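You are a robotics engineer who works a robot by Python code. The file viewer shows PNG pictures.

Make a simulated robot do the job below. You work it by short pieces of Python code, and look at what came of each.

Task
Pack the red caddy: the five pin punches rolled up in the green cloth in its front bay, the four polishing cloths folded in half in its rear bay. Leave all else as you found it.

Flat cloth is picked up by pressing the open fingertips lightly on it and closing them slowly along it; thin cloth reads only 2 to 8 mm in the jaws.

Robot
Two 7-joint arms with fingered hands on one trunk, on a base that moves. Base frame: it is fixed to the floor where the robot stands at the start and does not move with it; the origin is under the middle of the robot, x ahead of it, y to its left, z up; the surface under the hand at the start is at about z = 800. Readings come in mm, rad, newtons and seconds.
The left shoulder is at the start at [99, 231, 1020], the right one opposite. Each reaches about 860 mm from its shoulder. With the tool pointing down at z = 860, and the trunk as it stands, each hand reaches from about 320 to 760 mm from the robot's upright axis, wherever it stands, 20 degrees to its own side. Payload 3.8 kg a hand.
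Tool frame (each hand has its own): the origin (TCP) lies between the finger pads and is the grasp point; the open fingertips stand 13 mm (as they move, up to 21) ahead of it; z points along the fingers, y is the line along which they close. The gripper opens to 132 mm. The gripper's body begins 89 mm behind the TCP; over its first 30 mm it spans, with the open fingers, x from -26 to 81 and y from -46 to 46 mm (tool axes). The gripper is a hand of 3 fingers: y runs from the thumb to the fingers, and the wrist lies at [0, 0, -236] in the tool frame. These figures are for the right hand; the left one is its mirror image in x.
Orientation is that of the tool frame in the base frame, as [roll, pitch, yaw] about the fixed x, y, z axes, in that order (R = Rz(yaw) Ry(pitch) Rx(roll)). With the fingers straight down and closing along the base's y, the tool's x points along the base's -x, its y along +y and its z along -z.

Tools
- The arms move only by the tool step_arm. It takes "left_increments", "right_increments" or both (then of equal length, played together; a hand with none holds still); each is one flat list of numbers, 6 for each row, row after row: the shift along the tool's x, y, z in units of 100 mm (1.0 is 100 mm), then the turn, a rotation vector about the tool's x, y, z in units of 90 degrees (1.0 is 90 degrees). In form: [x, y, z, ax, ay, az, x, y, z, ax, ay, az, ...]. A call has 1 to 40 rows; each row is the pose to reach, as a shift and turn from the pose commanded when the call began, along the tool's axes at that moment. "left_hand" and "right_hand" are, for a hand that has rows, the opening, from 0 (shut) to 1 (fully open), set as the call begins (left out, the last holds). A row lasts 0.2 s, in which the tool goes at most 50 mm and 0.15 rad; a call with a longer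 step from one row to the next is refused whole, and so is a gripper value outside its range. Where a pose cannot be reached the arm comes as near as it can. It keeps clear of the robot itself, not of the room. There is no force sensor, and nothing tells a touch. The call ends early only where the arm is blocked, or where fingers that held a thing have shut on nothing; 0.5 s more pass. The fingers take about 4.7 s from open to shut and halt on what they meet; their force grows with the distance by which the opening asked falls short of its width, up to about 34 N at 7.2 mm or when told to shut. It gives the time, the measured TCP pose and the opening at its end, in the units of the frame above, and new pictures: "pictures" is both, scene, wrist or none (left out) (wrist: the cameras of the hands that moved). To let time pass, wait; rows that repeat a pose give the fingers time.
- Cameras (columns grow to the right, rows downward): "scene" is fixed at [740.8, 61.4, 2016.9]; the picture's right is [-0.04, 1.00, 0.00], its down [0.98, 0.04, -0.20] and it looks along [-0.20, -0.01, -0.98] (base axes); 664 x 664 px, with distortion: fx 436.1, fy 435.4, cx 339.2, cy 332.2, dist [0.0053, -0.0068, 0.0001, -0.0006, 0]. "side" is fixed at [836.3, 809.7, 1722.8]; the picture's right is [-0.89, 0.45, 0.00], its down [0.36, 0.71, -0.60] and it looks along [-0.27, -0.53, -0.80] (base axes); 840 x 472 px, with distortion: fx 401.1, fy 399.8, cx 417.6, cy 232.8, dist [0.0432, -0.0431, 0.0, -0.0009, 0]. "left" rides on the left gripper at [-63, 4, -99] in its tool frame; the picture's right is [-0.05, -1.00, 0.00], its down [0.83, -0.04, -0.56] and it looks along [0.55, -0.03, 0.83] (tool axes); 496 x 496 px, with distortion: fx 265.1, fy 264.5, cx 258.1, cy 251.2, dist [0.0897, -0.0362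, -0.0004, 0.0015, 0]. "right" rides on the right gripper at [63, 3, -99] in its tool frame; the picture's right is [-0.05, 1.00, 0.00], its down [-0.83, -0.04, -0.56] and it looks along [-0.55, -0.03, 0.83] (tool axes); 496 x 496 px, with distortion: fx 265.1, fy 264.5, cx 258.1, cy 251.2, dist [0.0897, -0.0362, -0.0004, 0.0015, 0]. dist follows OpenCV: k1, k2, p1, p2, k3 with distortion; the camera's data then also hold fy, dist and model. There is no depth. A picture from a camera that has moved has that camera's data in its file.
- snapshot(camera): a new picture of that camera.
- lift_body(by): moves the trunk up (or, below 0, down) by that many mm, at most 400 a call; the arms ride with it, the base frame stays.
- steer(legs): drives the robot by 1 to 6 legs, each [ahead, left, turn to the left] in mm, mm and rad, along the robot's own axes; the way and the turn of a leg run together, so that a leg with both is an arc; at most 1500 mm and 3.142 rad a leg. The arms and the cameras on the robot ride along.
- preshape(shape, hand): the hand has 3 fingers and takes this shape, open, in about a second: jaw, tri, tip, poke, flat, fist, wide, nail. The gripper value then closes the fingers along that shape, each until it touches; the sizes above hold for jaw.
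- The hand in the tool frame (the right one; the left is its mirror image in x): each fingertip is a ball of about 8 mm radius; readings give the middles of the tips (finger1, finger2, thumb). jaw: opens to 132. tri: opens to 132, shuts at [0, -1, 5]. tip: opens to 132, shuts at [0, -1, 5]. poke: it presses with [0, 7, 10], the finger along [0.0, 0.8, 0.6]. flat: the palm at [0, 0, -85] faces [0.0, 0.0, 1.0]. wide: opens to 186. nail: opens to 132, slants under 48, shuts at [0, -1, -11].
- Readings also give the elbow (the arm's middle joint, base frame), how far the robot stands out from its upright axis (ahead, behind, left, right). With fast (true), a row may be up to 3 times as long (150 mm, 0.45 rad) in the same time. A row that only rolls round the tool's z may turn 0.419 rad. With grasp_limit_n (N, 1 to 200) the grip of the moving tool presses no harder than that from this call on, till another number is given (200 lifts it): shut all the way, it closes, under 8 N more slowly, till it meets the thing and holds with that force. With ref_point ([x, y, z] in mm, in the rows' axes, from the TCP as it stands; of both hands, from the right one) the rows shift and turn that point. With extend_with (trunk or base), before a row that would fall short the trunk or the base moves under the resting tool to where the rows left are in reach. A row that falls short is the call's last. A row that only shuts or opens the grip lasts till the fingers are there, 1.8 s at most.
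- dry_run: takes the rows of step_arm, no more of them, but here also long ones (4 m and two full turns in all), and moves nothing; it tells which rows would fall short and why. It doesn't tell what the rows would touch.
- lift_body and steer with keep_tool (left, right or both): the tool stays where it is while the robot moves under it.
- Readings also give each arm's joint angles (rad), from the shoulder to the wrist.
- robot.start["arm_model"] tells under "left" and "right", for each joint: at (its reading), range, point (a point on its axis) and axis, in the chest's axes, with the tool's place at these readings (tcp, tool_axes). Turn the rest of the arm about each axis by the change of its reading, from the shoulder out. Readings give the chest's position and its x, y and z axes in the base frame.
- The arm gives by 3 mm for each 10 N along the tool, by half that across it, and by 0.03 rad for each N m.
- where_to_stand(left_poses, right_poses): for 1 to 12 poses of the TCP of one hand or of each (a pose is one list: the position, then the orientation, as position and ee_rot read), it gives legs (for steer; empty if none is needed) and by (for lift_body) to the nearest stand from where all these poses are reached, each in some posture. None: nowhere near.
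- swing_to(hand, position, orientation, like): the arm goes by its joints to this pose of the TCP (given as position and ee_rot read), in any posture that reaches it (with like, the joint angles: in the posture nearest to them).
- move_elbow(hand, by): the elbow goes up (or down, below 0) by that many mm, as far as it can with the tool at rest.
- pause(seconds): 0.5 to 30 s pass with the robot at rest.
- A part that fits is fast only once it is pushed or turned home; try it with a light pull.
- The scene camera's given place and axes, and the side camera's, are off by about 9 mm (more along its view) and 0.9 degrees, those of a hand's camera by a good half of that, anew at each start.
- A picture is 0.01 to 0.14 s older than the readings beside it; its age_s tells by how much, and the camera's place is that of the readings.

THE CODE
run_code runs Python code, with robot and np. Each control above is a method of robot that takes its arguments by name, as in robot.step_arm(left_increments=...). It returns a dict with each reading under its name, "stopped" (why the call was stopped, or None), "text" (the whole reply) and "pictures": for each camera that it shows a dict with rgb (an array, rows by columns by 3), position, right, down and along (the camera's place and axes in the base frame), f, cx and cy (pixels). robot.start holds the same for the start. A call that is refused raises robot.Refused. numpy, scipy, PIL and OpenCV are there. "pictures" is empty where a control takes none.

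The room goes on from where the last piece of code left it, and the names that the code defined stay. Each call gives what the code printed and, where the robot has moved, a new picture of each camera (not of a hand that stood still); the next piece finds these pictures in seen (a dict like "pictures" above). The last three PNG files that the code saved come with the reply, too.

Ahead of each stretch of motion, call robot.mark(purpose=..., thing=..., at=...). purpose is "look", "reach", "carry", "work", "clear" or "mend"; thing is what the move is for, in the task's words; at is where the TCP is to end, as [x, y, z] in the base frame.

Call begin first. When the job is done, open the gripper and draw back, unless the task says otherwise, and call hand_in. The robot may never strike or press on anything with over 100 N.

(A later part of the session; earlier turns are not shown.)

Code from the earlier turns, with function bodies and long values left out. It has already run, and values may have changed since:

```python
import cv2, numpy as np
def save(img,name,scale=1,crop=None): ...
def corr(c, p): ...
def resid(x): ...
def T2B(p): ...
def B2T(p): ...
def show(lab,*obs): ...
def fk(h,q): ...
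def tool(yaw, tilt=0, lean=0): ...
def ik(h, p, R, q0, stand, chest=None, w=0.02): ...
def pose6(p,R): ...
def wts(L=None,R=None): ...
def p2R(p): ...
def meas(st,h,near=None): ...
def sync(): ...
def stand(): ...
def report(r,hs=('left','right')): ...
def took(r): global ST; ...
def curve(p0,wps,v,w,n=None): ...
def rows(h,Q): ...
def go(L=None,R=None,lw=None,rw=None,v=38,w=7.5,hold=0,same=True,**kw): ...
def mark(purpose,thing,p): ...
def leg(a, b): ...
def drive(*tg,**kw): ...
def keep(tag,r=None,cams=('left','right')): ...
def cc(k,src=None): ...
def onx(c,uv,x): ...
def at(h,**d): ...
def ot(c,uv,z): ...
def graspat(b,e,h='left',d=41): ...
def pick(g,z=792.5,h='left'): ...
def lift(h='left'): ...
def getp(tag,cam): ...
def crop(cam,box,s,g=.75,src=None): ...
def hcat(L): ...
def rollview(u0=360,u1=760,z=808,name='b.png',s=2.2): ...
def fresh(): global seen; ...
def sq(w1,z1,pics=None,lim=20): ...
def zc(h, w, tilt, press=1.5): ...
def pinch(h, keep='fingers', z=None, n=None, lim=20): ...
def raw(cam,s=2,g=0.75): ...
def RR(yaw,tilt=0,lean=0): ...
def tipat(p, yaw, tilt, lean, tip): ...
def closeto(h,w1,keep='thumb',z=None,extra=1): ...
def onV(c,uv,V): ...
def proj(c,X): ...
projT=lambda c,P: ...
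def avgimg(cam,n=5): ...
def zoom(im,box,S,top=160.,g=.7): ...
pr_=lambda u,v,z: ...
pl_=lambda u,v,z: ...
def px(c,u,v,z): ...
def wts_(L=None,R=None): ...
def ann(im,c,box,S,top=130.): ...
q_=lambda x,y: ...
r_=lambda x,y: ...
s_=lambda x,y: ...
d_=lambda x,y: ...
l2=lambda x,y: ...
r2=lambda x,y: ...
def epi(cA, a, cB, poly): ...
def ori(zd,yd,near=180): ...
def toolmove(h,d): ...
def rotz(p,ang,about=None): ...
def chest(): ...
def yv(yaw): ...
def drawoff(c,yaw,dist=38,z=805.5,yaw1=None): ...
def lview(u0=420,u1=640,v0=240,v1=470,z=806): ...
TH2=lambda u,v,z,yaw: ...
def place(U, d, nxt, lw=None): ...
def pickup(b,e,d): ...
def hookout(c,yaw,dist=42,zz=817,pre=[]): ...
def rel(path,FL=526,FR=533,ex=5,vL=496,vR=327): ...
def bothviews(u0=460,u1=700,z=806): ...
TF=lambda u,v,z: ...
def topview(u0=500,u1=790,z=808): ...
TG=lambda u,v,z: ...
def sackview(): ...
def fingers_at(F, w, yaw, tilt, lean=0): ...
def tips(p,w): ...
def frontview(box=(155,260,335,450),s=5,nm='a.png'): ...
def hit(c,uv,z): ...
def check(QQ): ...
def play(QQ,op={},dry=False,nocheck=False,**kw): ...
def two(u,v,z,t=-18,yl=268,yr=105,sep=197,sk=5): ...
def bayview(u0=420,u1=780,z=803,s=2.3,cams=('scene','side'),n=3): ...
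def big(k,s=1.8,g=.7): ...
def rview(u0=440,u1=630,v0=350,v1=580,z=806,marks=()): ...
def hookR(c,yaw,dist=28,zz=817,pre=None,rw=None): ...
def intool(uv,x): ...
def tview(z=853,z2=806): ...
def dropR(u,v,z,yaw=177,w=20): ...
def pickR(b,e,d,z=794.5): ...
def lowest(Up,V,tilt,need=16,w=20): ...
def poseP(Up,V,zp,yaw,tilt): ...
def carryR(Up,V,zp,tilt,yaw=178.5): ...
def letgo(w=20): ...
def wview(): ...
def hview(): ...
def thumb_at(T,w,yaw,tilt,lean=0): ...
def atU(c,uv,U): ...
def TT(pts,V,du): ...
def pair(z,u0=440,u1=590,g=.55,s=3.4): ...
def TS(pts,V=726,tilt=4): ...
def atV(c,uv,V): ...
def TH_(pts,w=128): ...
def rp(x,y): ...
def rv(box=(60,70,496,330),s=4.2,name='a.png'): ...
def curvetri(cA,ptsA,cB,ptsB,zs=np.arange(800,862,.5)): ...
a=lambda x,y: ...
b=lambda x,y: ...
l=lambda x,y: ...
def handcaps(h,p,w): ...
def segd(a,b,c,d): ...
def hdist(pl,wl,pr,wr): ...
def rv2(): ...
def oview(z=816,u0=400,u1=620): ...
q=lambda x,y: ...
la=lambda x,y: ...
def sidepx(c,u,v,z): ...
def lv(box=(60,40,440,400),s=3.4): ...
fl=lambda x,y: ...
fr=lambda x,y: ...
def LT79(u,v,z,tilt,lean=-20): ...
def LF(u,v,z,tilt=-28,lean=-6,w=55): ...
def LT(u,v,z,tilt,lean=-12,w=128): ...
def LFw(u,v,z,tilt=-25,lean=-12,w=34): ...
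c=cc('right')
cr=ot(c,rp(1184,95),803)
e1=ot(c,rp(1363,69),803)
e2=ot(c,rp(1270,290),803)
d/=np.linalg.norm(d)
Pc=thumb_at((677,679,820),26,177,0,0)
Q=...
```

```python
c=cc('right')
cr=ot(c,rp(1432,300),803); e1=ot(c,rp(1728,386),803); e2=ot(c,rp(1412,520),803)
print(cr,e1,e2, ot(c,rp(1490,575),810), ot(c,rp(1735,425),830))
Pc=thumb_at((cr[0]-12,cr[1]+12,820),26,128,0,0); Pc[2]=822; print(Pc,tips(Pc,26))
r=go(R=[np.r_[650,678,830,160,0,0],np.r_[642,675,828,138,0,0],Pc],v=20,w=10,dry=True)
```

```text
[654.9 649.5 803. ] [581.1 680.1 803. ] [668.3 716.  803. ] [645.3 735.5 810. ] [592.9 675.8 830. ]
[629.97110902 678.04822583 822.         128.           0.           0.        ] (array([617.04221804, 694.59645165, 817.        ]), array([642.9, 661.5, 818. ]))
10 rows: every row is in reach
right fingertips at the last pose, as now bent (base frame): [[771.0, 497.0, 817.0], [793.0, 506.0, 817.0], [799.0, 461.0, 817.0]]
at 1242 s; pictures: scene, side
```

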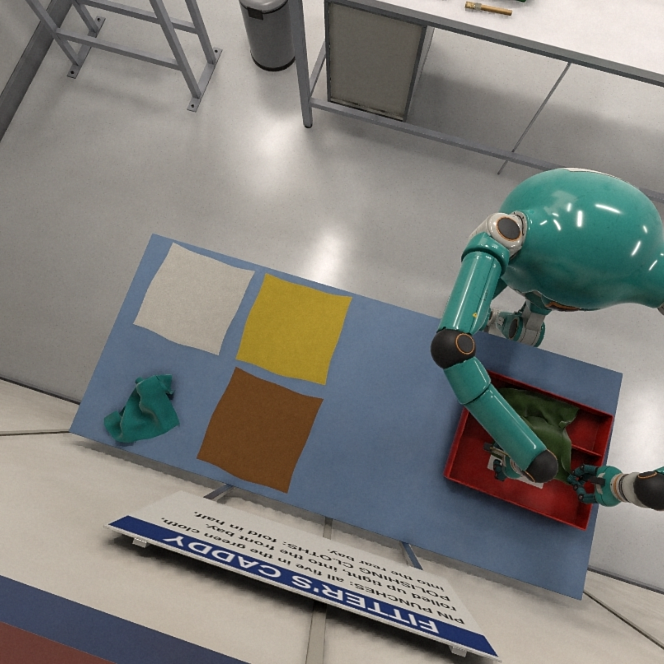

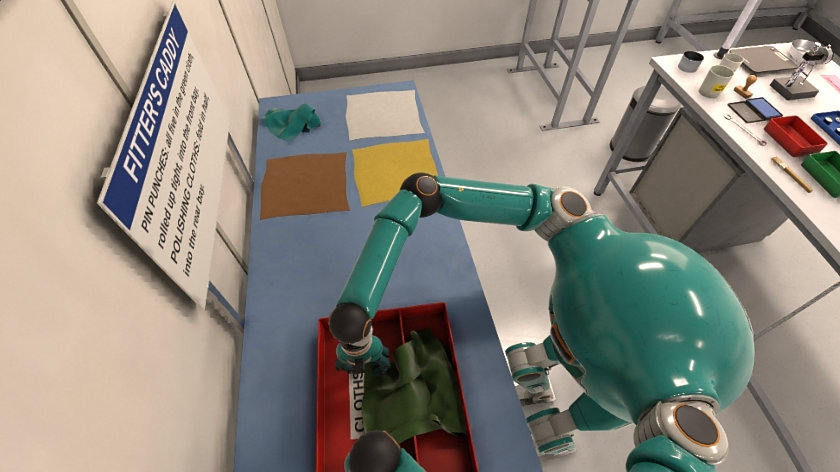

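```python
Pc=thumb_at((646.5,665,820),26,120,0,0); Pc[2]=821
mark('reach','green cloth right corner',Pc[:3])
r=go(R=[np.r_[652,681,829,160,0,0],np.r_[642,682,828,134,0,0],Pc],v=20,w=10)
fresh(); R8=avgimg('right',4).astype(np.uint8); save(crop('right',(100,80,420,330),4,g=.55,src={'right':{'rgb':R8}}),'a.png')
```

```text
t 1244.4 stopped None
  right [636.9 682.5 820.4 120.2   0.1  -0.1] off [ 0.9 -0.7 -0.6  0.2  0.1 -0.1] w 27.0 tips [[11.8, 20.7, 5.1], [-12.1, 20.2, 5.2], [-0.2, -21.9, 3.7]]
at 1244 s; pictures: scene, right, side, a.png
```

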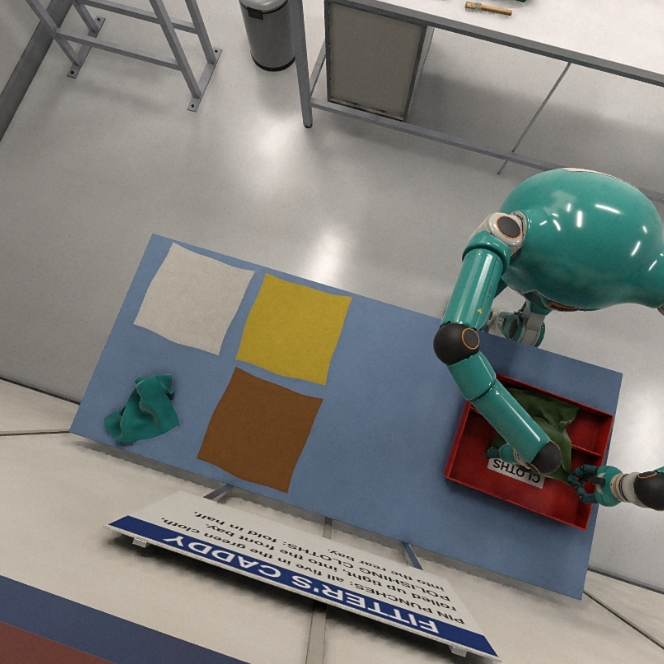

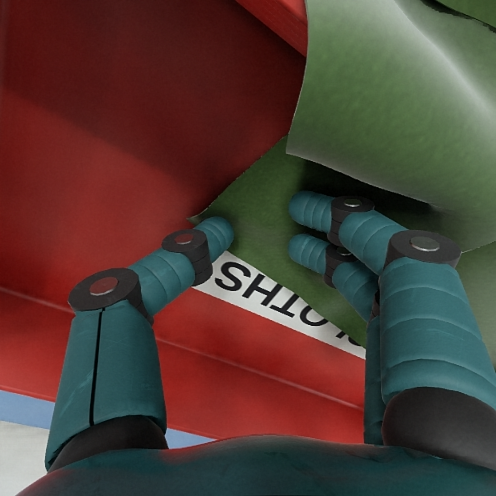

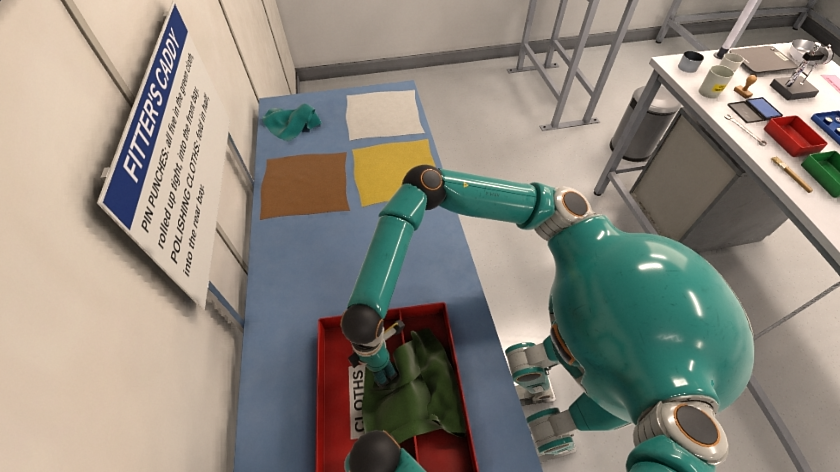

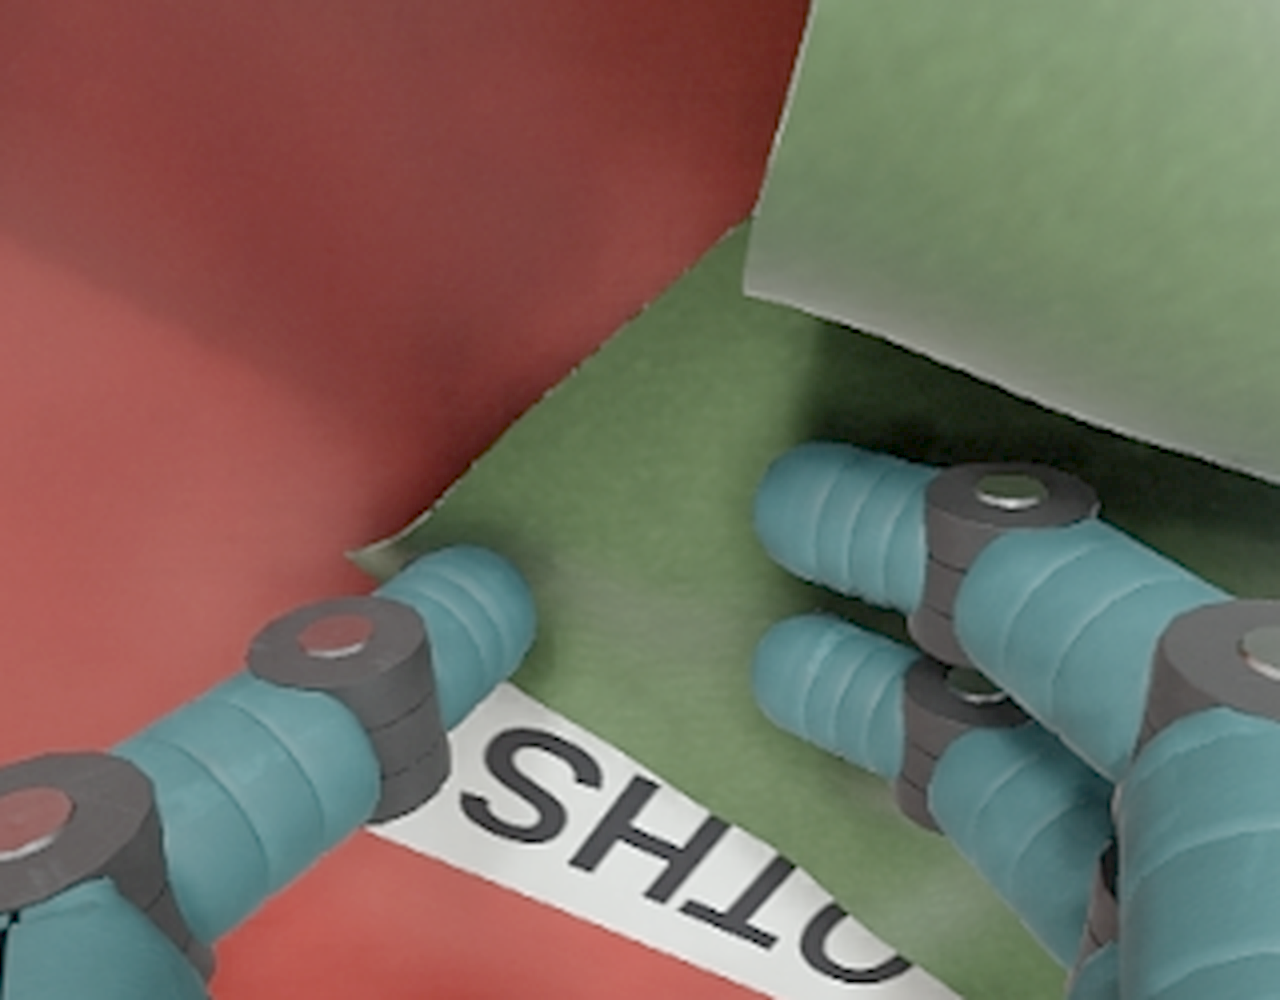

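```python
r=play({'right':pinch('right','thumb',z=815.9,n=5)},{'right':0},grasp_limit_n=18)
mark('work','green cloth right corner',(655,652,862))
r=go(R=[at('right',dz=16,dv=-2),np.r_[650,660,850,138,0,0],np.r_[655,651,865,150,0,2]],L=[np.r_[659,867,856,177,-6,-8],np.r_[655,864,872,177,-6,-8]],v=20,w=8)
wview()
```

```text
t 1246.1 stopped None
  right [643.3 672.2 820.1 119.8  -0.3   0.3] off [ 0.6  0.7  4.2 -0.2 -0.3  0.3] w 0.0 tips [[12.0, 4.7, 6.5], [-11.8, 5.3, 6.1], [-0.4, -7.9, 5.2]]
t 1248.7 stopped None
  left [656.1 863.1 872.7 176.9  -6.   -7.9] off [ 1.1 -0.9  0.7 -0.1 -0.   0.1] w 0.0 tips [[-11.5, -1.1, 2.6], [12.3, 3.3, 6.2], [-0.3, -1.4, 2.5]]
  right [656.  649.9 864.2 149.9  -0.1   2.1] off [ 1.  -1.1 -0.8 -0.1 -0.1  0.1] w 0.0 tips [[11.8, 0.1, 2.8], [-11.5, 1.5, 3.8], [-0.3, -2.4, 1.4]]
at 1249 s; pictures: scene, right, left, side, a.png, b.png
```

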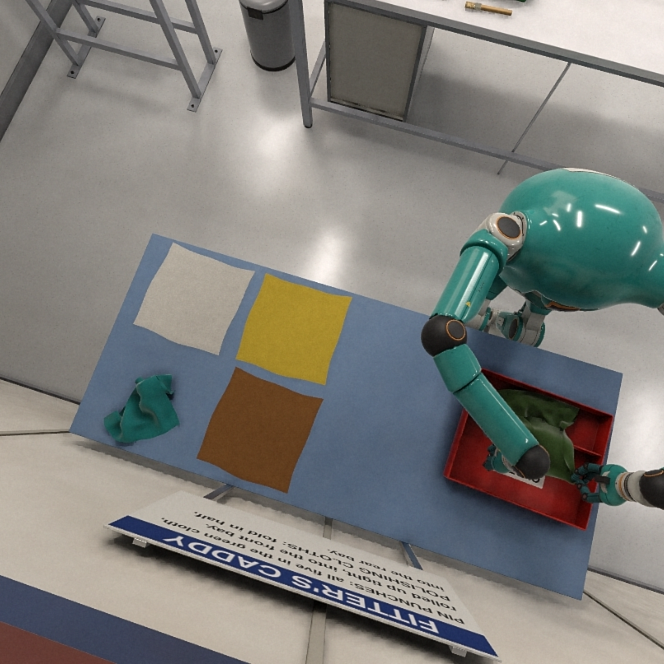

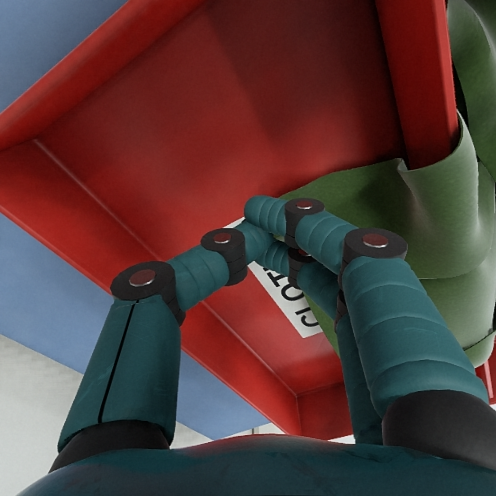

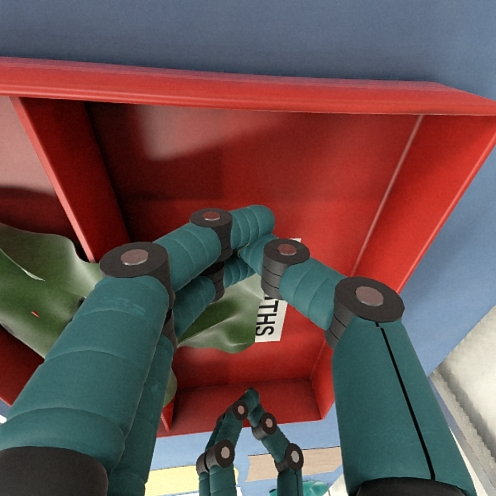

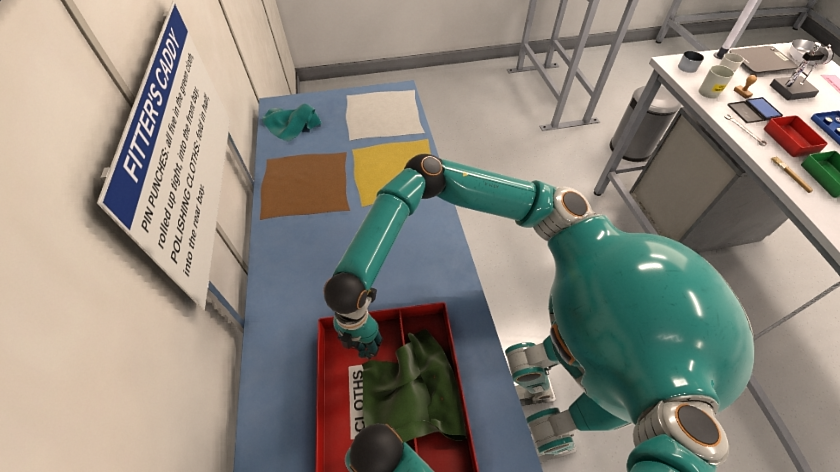

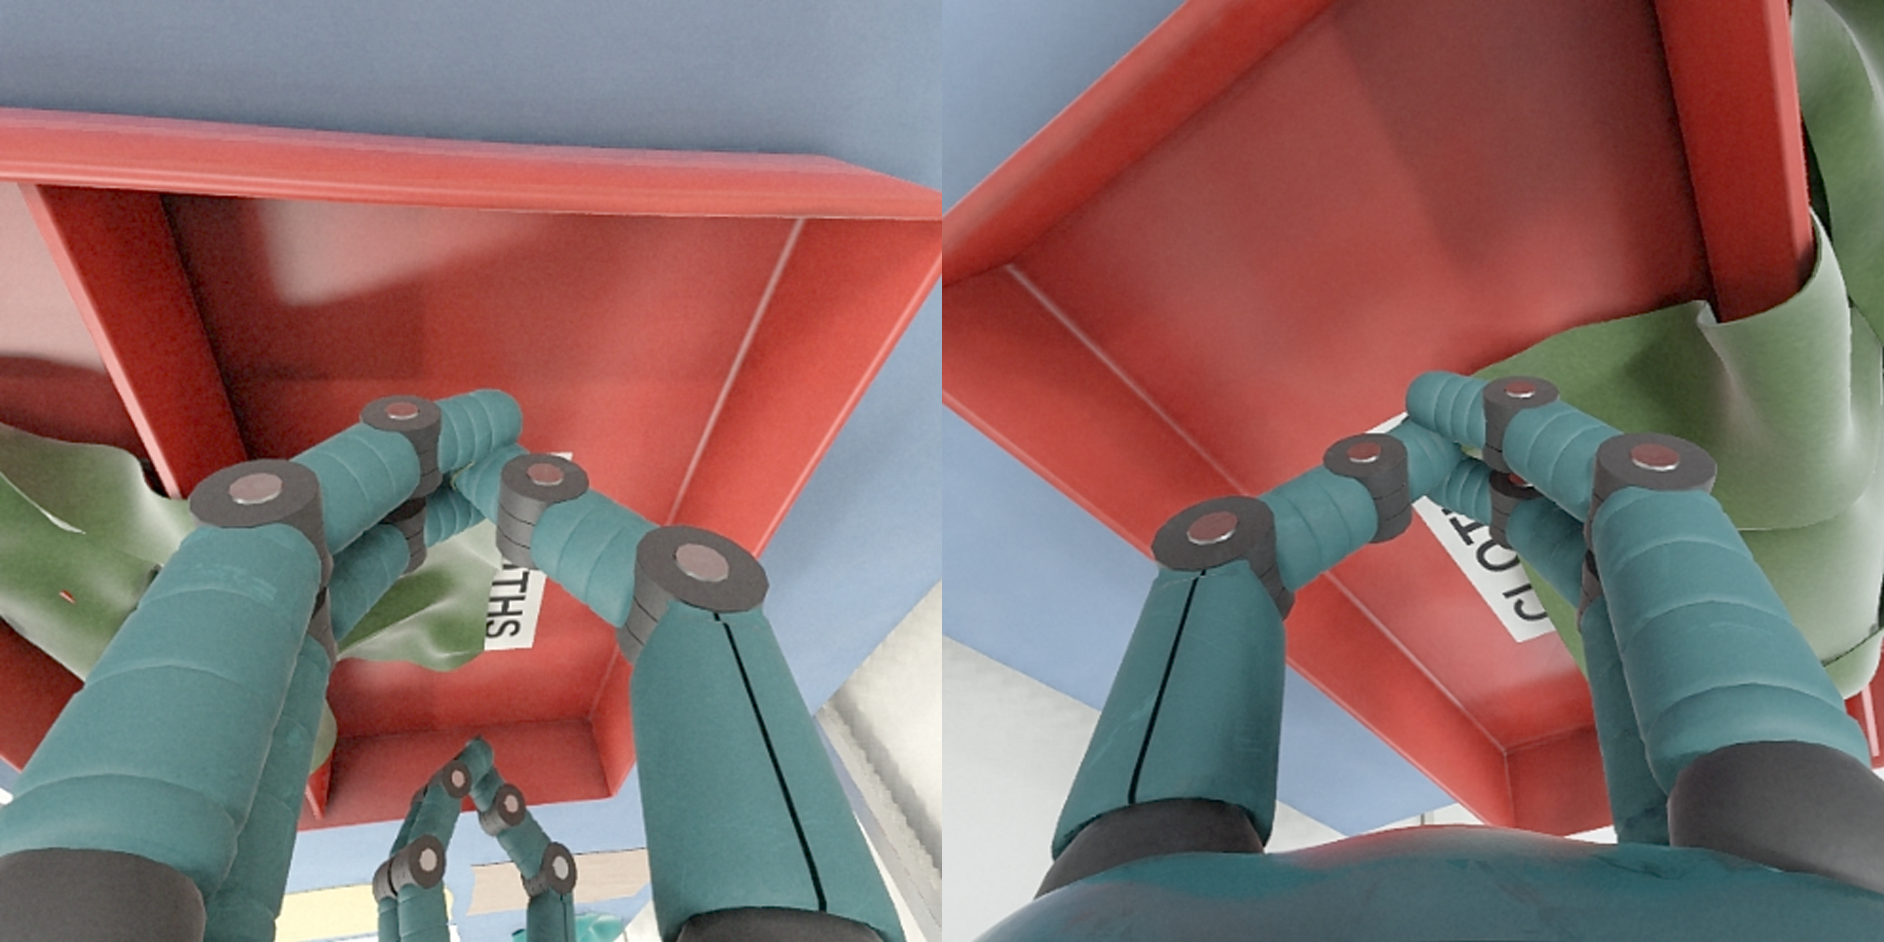

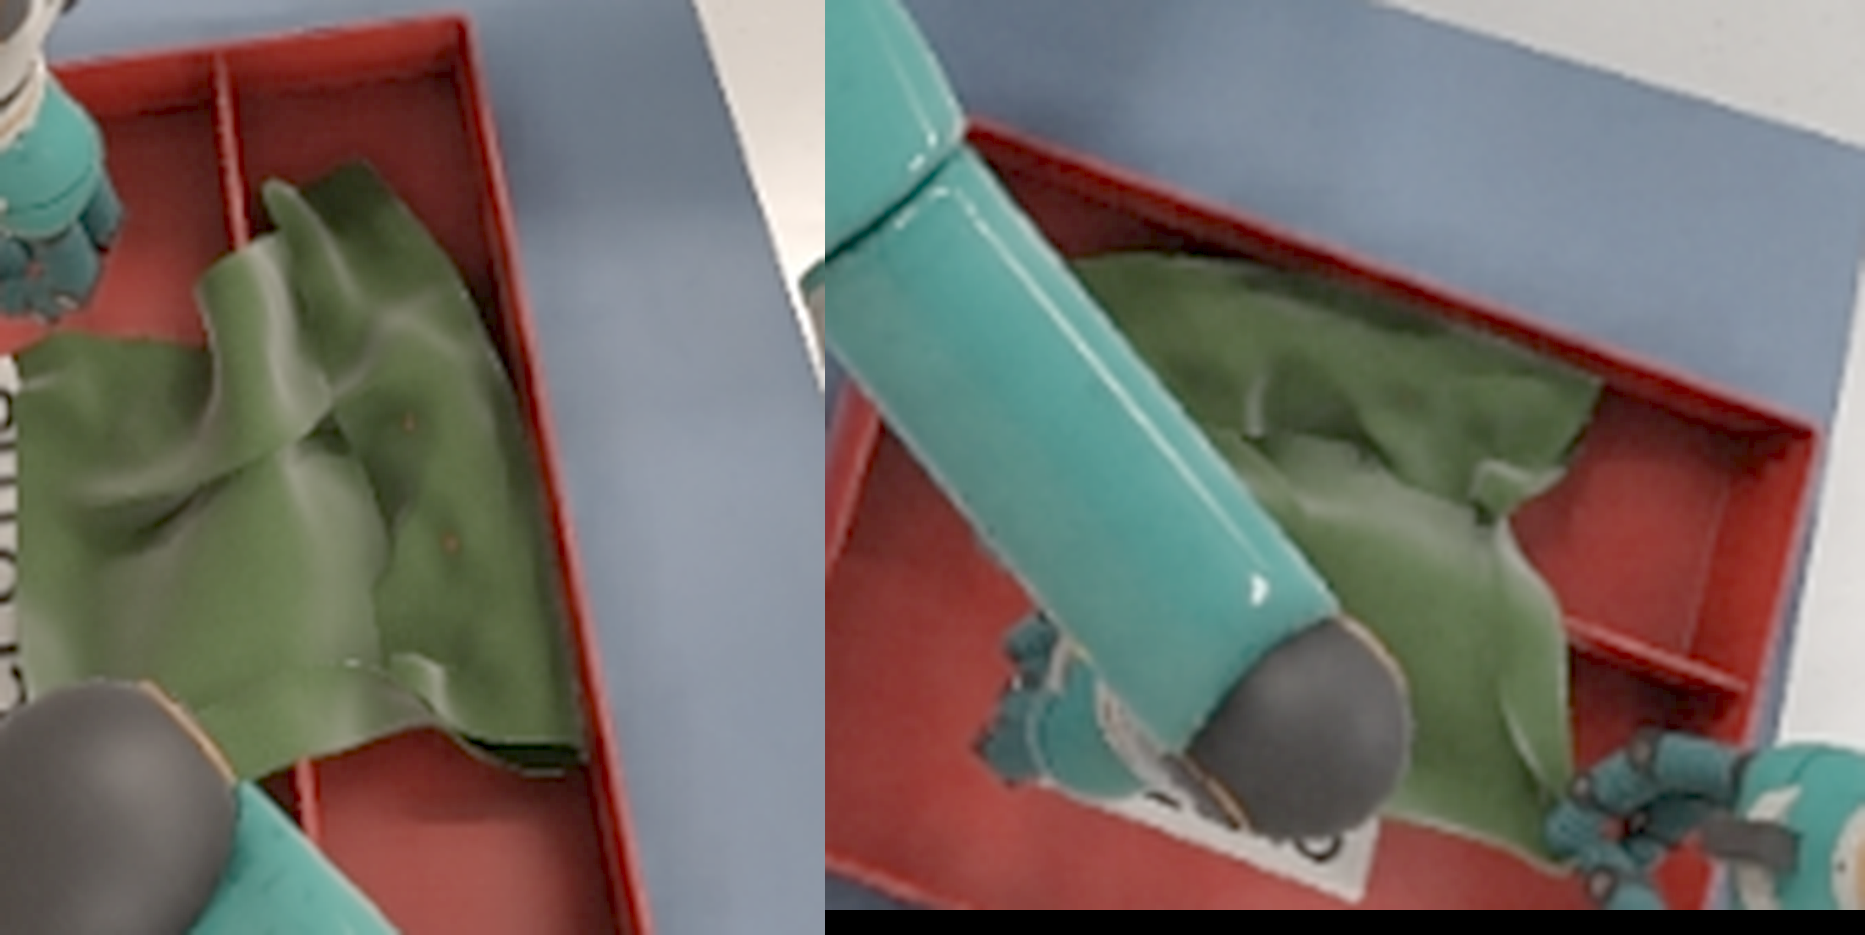

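```python
R8=avgimg('right',4).astype(np.uint8); L8=avgimg('left',4).astype(np.uint8); src={'left':{'rgb':L8},'right':{'rgb':R8}}
save(hcat([crop('left',(150,250,310,410),5.5,g=.55,src=src),crop('right',(190,120,460,360),3.66,g=.55,src=src)]),'a.png')
oview(803,440,720)
```

```text
at 1249 s; pictures: a.png, b.png
```

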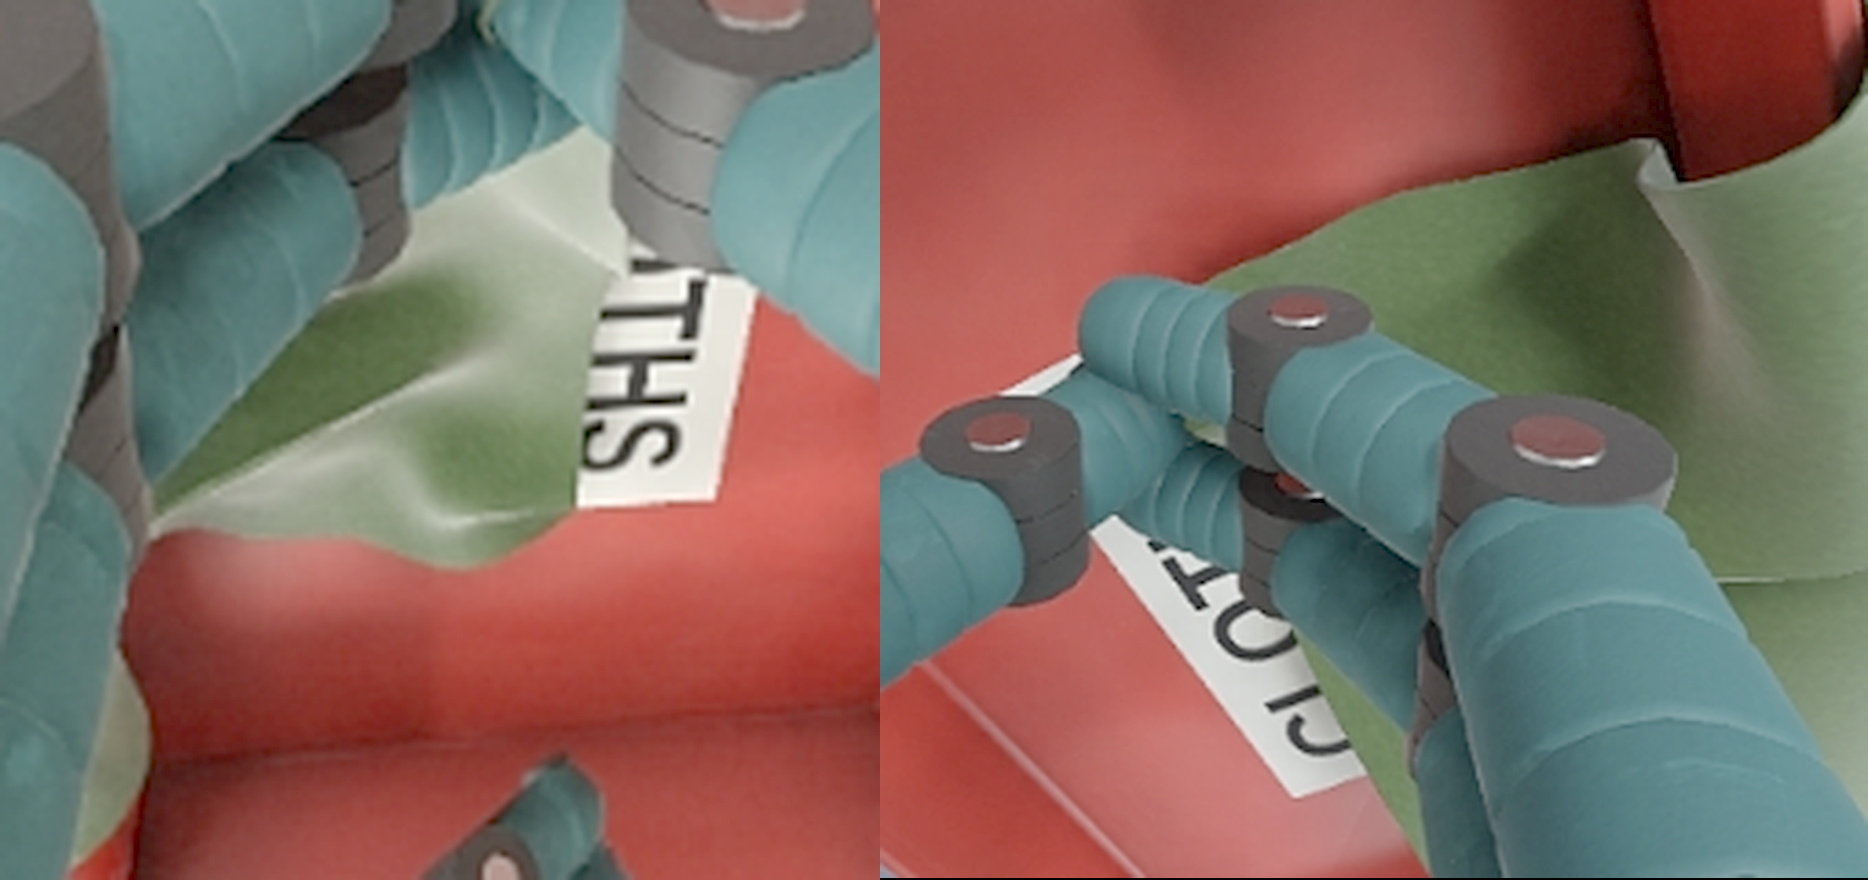

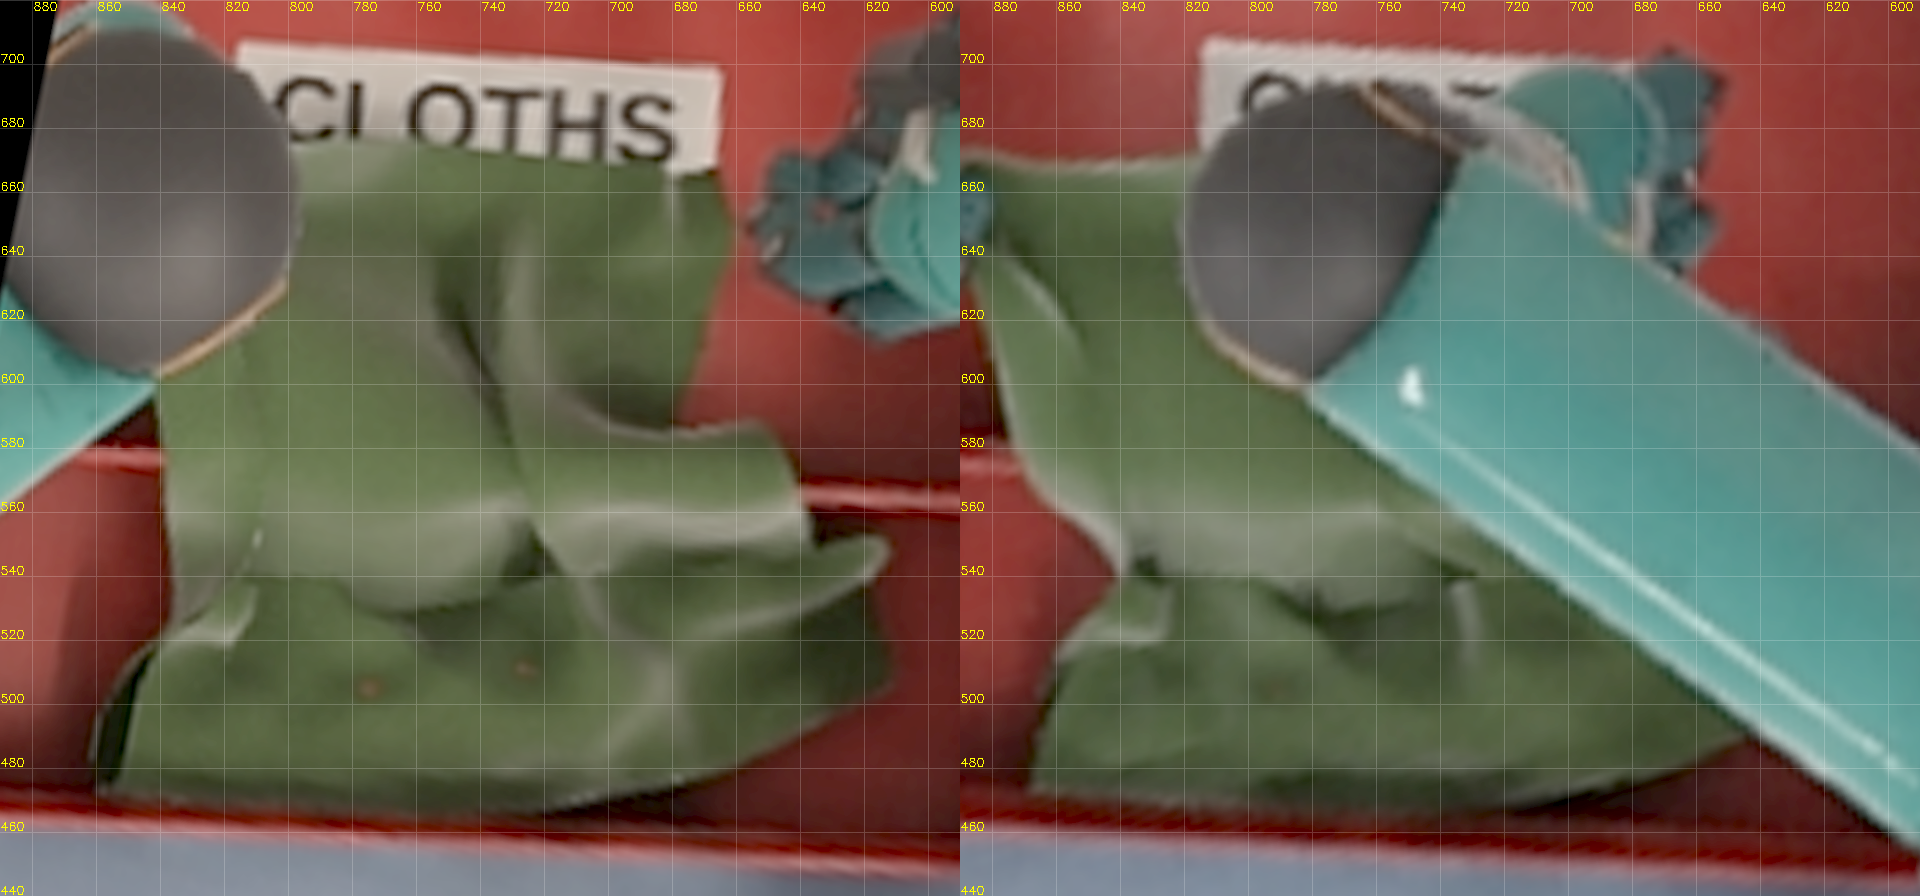

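```python
Pc=np.r_[648,698,822,108,0,0]
mark('mend','green cloth right corner',Pc[:3])
r=go(R=[np.r_[652,675,852,130,0,1],np.r_[649,696,838,112,0,0],Pc],L=[np.r_[653,860,868,177,-6,-8],np.r_[652,858,864,177,-6,-8]],rw=30,v=16,w=8)
fresh(); R8=avgimg('right',4).astype(np.uint8); save(crop('right',(100,80,420,330),4,g=.55,src={'right':{'rgb':R8}}),'a.png')
```

```text
t 1251.0 stopped None
  left [652.9 856.4 864.6 176.9  -6.   -7.9] off [ 0.9 -1.6  0.6 -0.1 -0.   0.1] w 0.0 tips [[-11.5, -1.1, 2.6], [12.3, 3.3, 6.2], [-0.3, -1.4, 2.5]]
  right [648.8 697.5 821.1 108.1   0.1  -0.1] off [ 0.8 -0.5 -0.9  0.1  0.1 -0.1] w 30.7 tips [[11.6, 22.8, 4.3], [-11.7, 23.0, 4.9], [0.3, -23.7, 3.8]]
at 1251 s; pictures: scene, right, left, side, a.png
```

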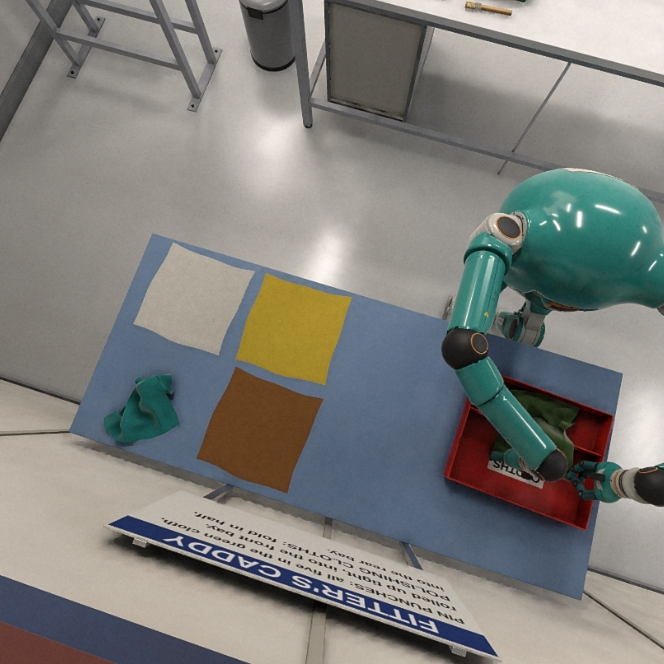

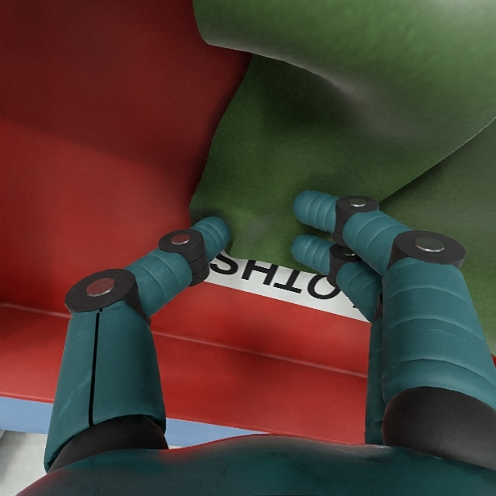

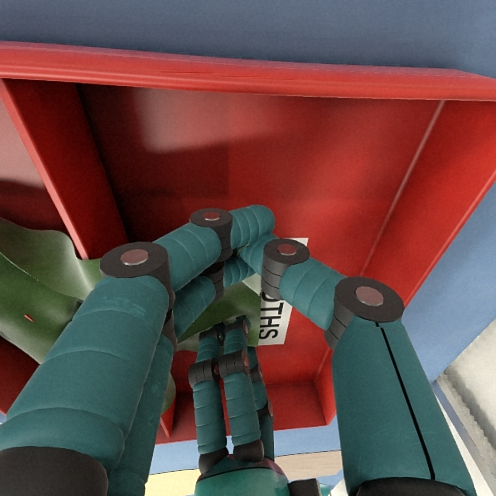

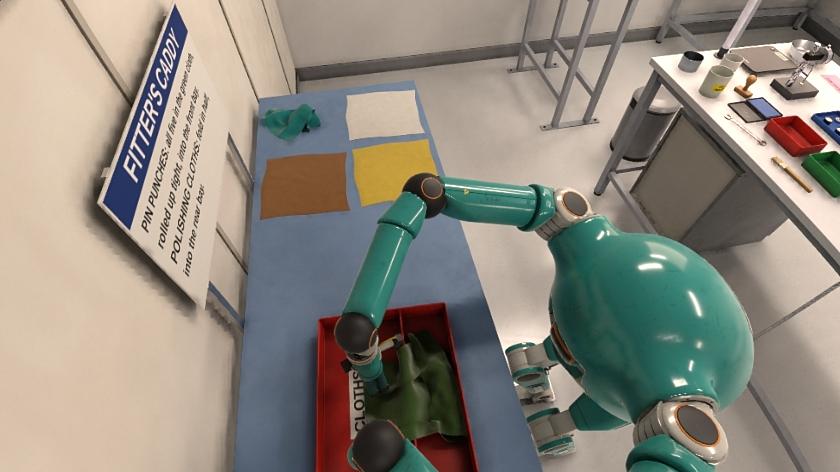

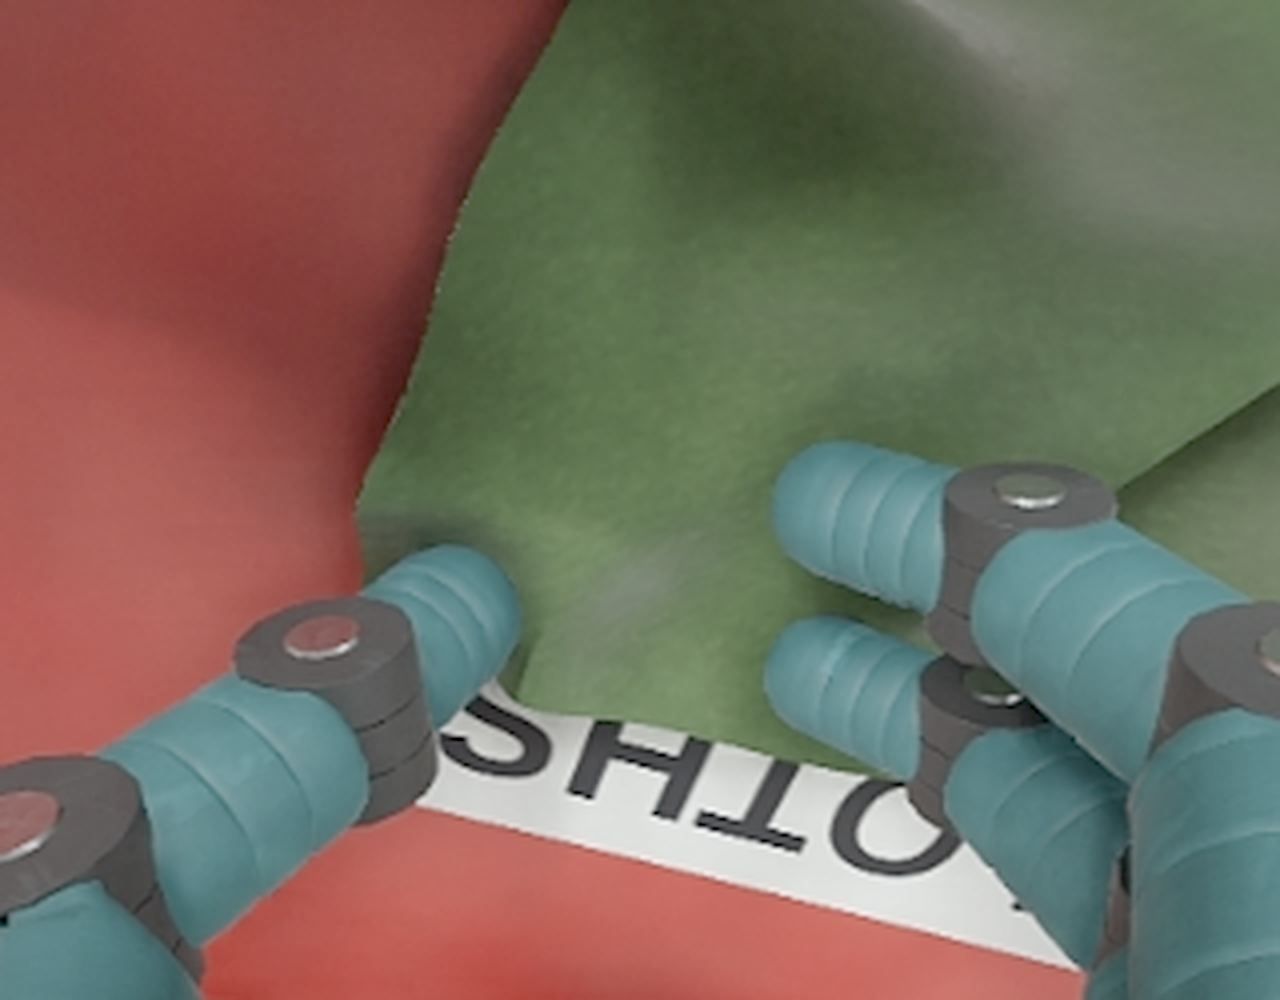

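```python
Q=pinch('right',None,z=817.0,n=6); Q[:,0]-=2
r=play({'right':Q},{'right':0},grasp_limit_n=20)
fresh(); R8=avgimg('right',4).astype(np.uint8); save(crop('right',(100,80,420,330),4,g=.55,src={'right':{'rgb':R8}}),'a.png')
```

```text
t 1252.9 stopped None
  right [647.2 697.4 819.9 108.   -0.1   0.1] off [ 1.2 -0.6  2.9  0.  -0.1  0.1] w 0.0 tips [[12.4, 5.6, 6.7], [-11.8, 4.7, 4.6], [0.1, -8.9, 5.1]]
at 1253 s; pictures: scene, right, side, a.png
```

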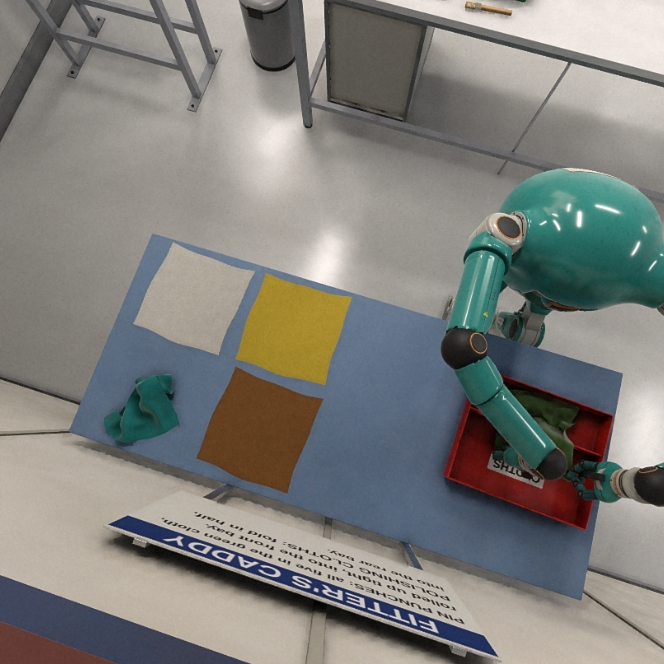

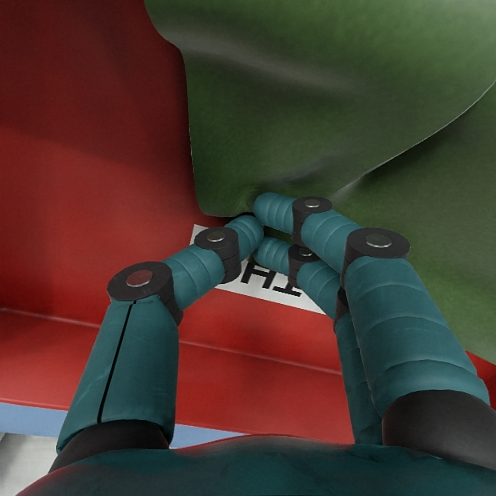

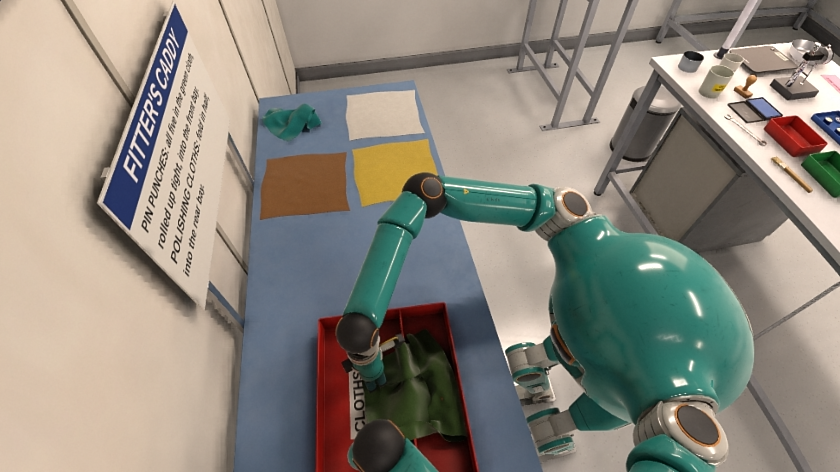

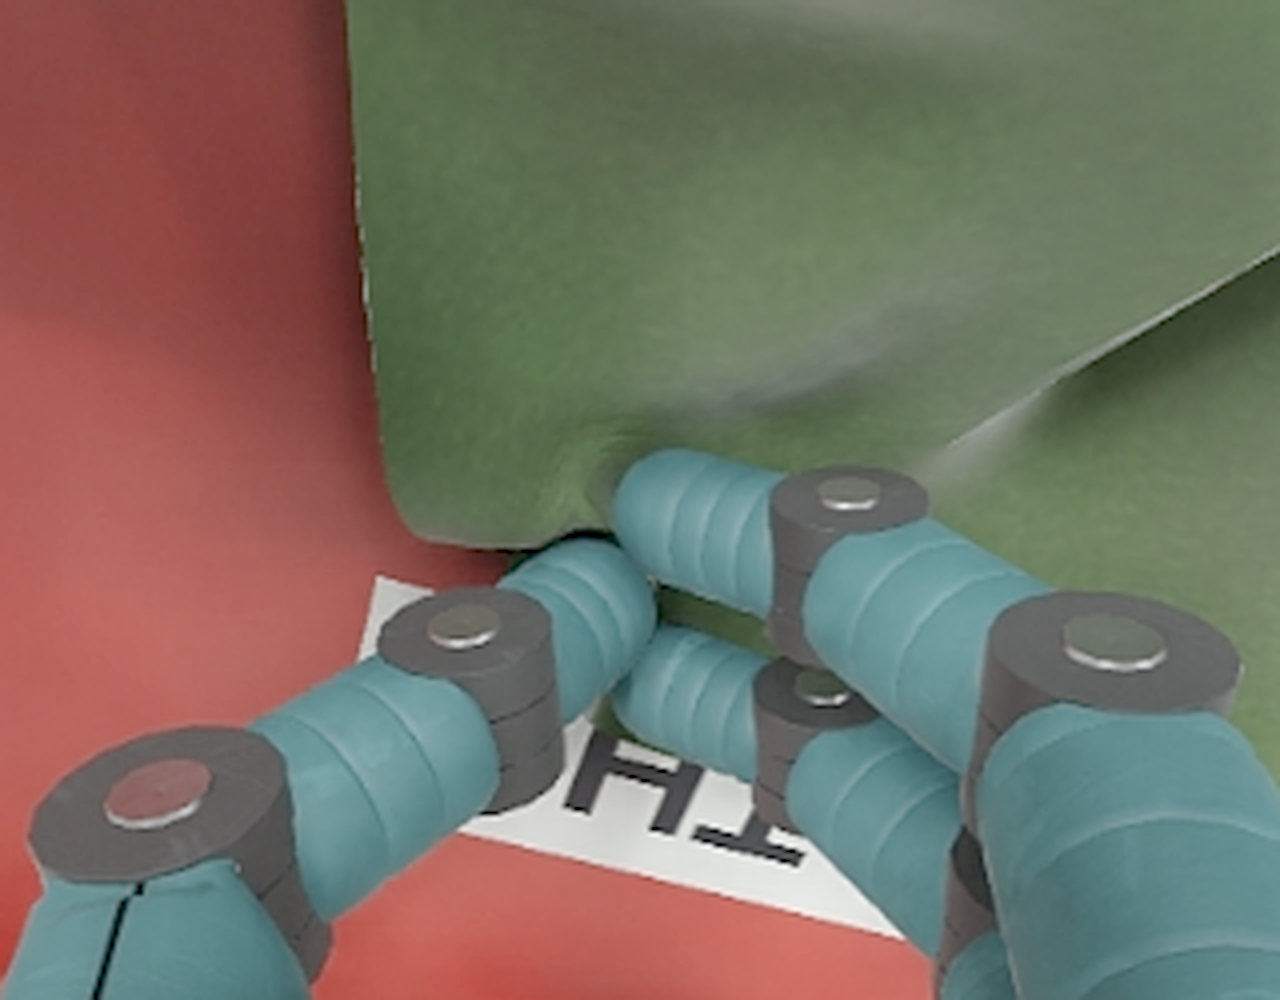

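```python
mark('work','green cloth right corner',(646,694,845))
r=go(R=[at('right',dz=14),at('right',dz=30,dv=-4,dyaw=8)],v=12)
wview()
```

```text
t 1254.9 stopped None
  right [647.2 692.9 847.  115.9   0.    0.1] off [ 1.2 -1.1  0.  -0.1  0.   0.1] w 0.0 tips [[12.7, 4.1, 6.3], [-12.0, 2.4, 3.9], [-0.3, -8.0, 3.5]]
at 1259 s; pictures: scene, right, side, a.png, b.png
```

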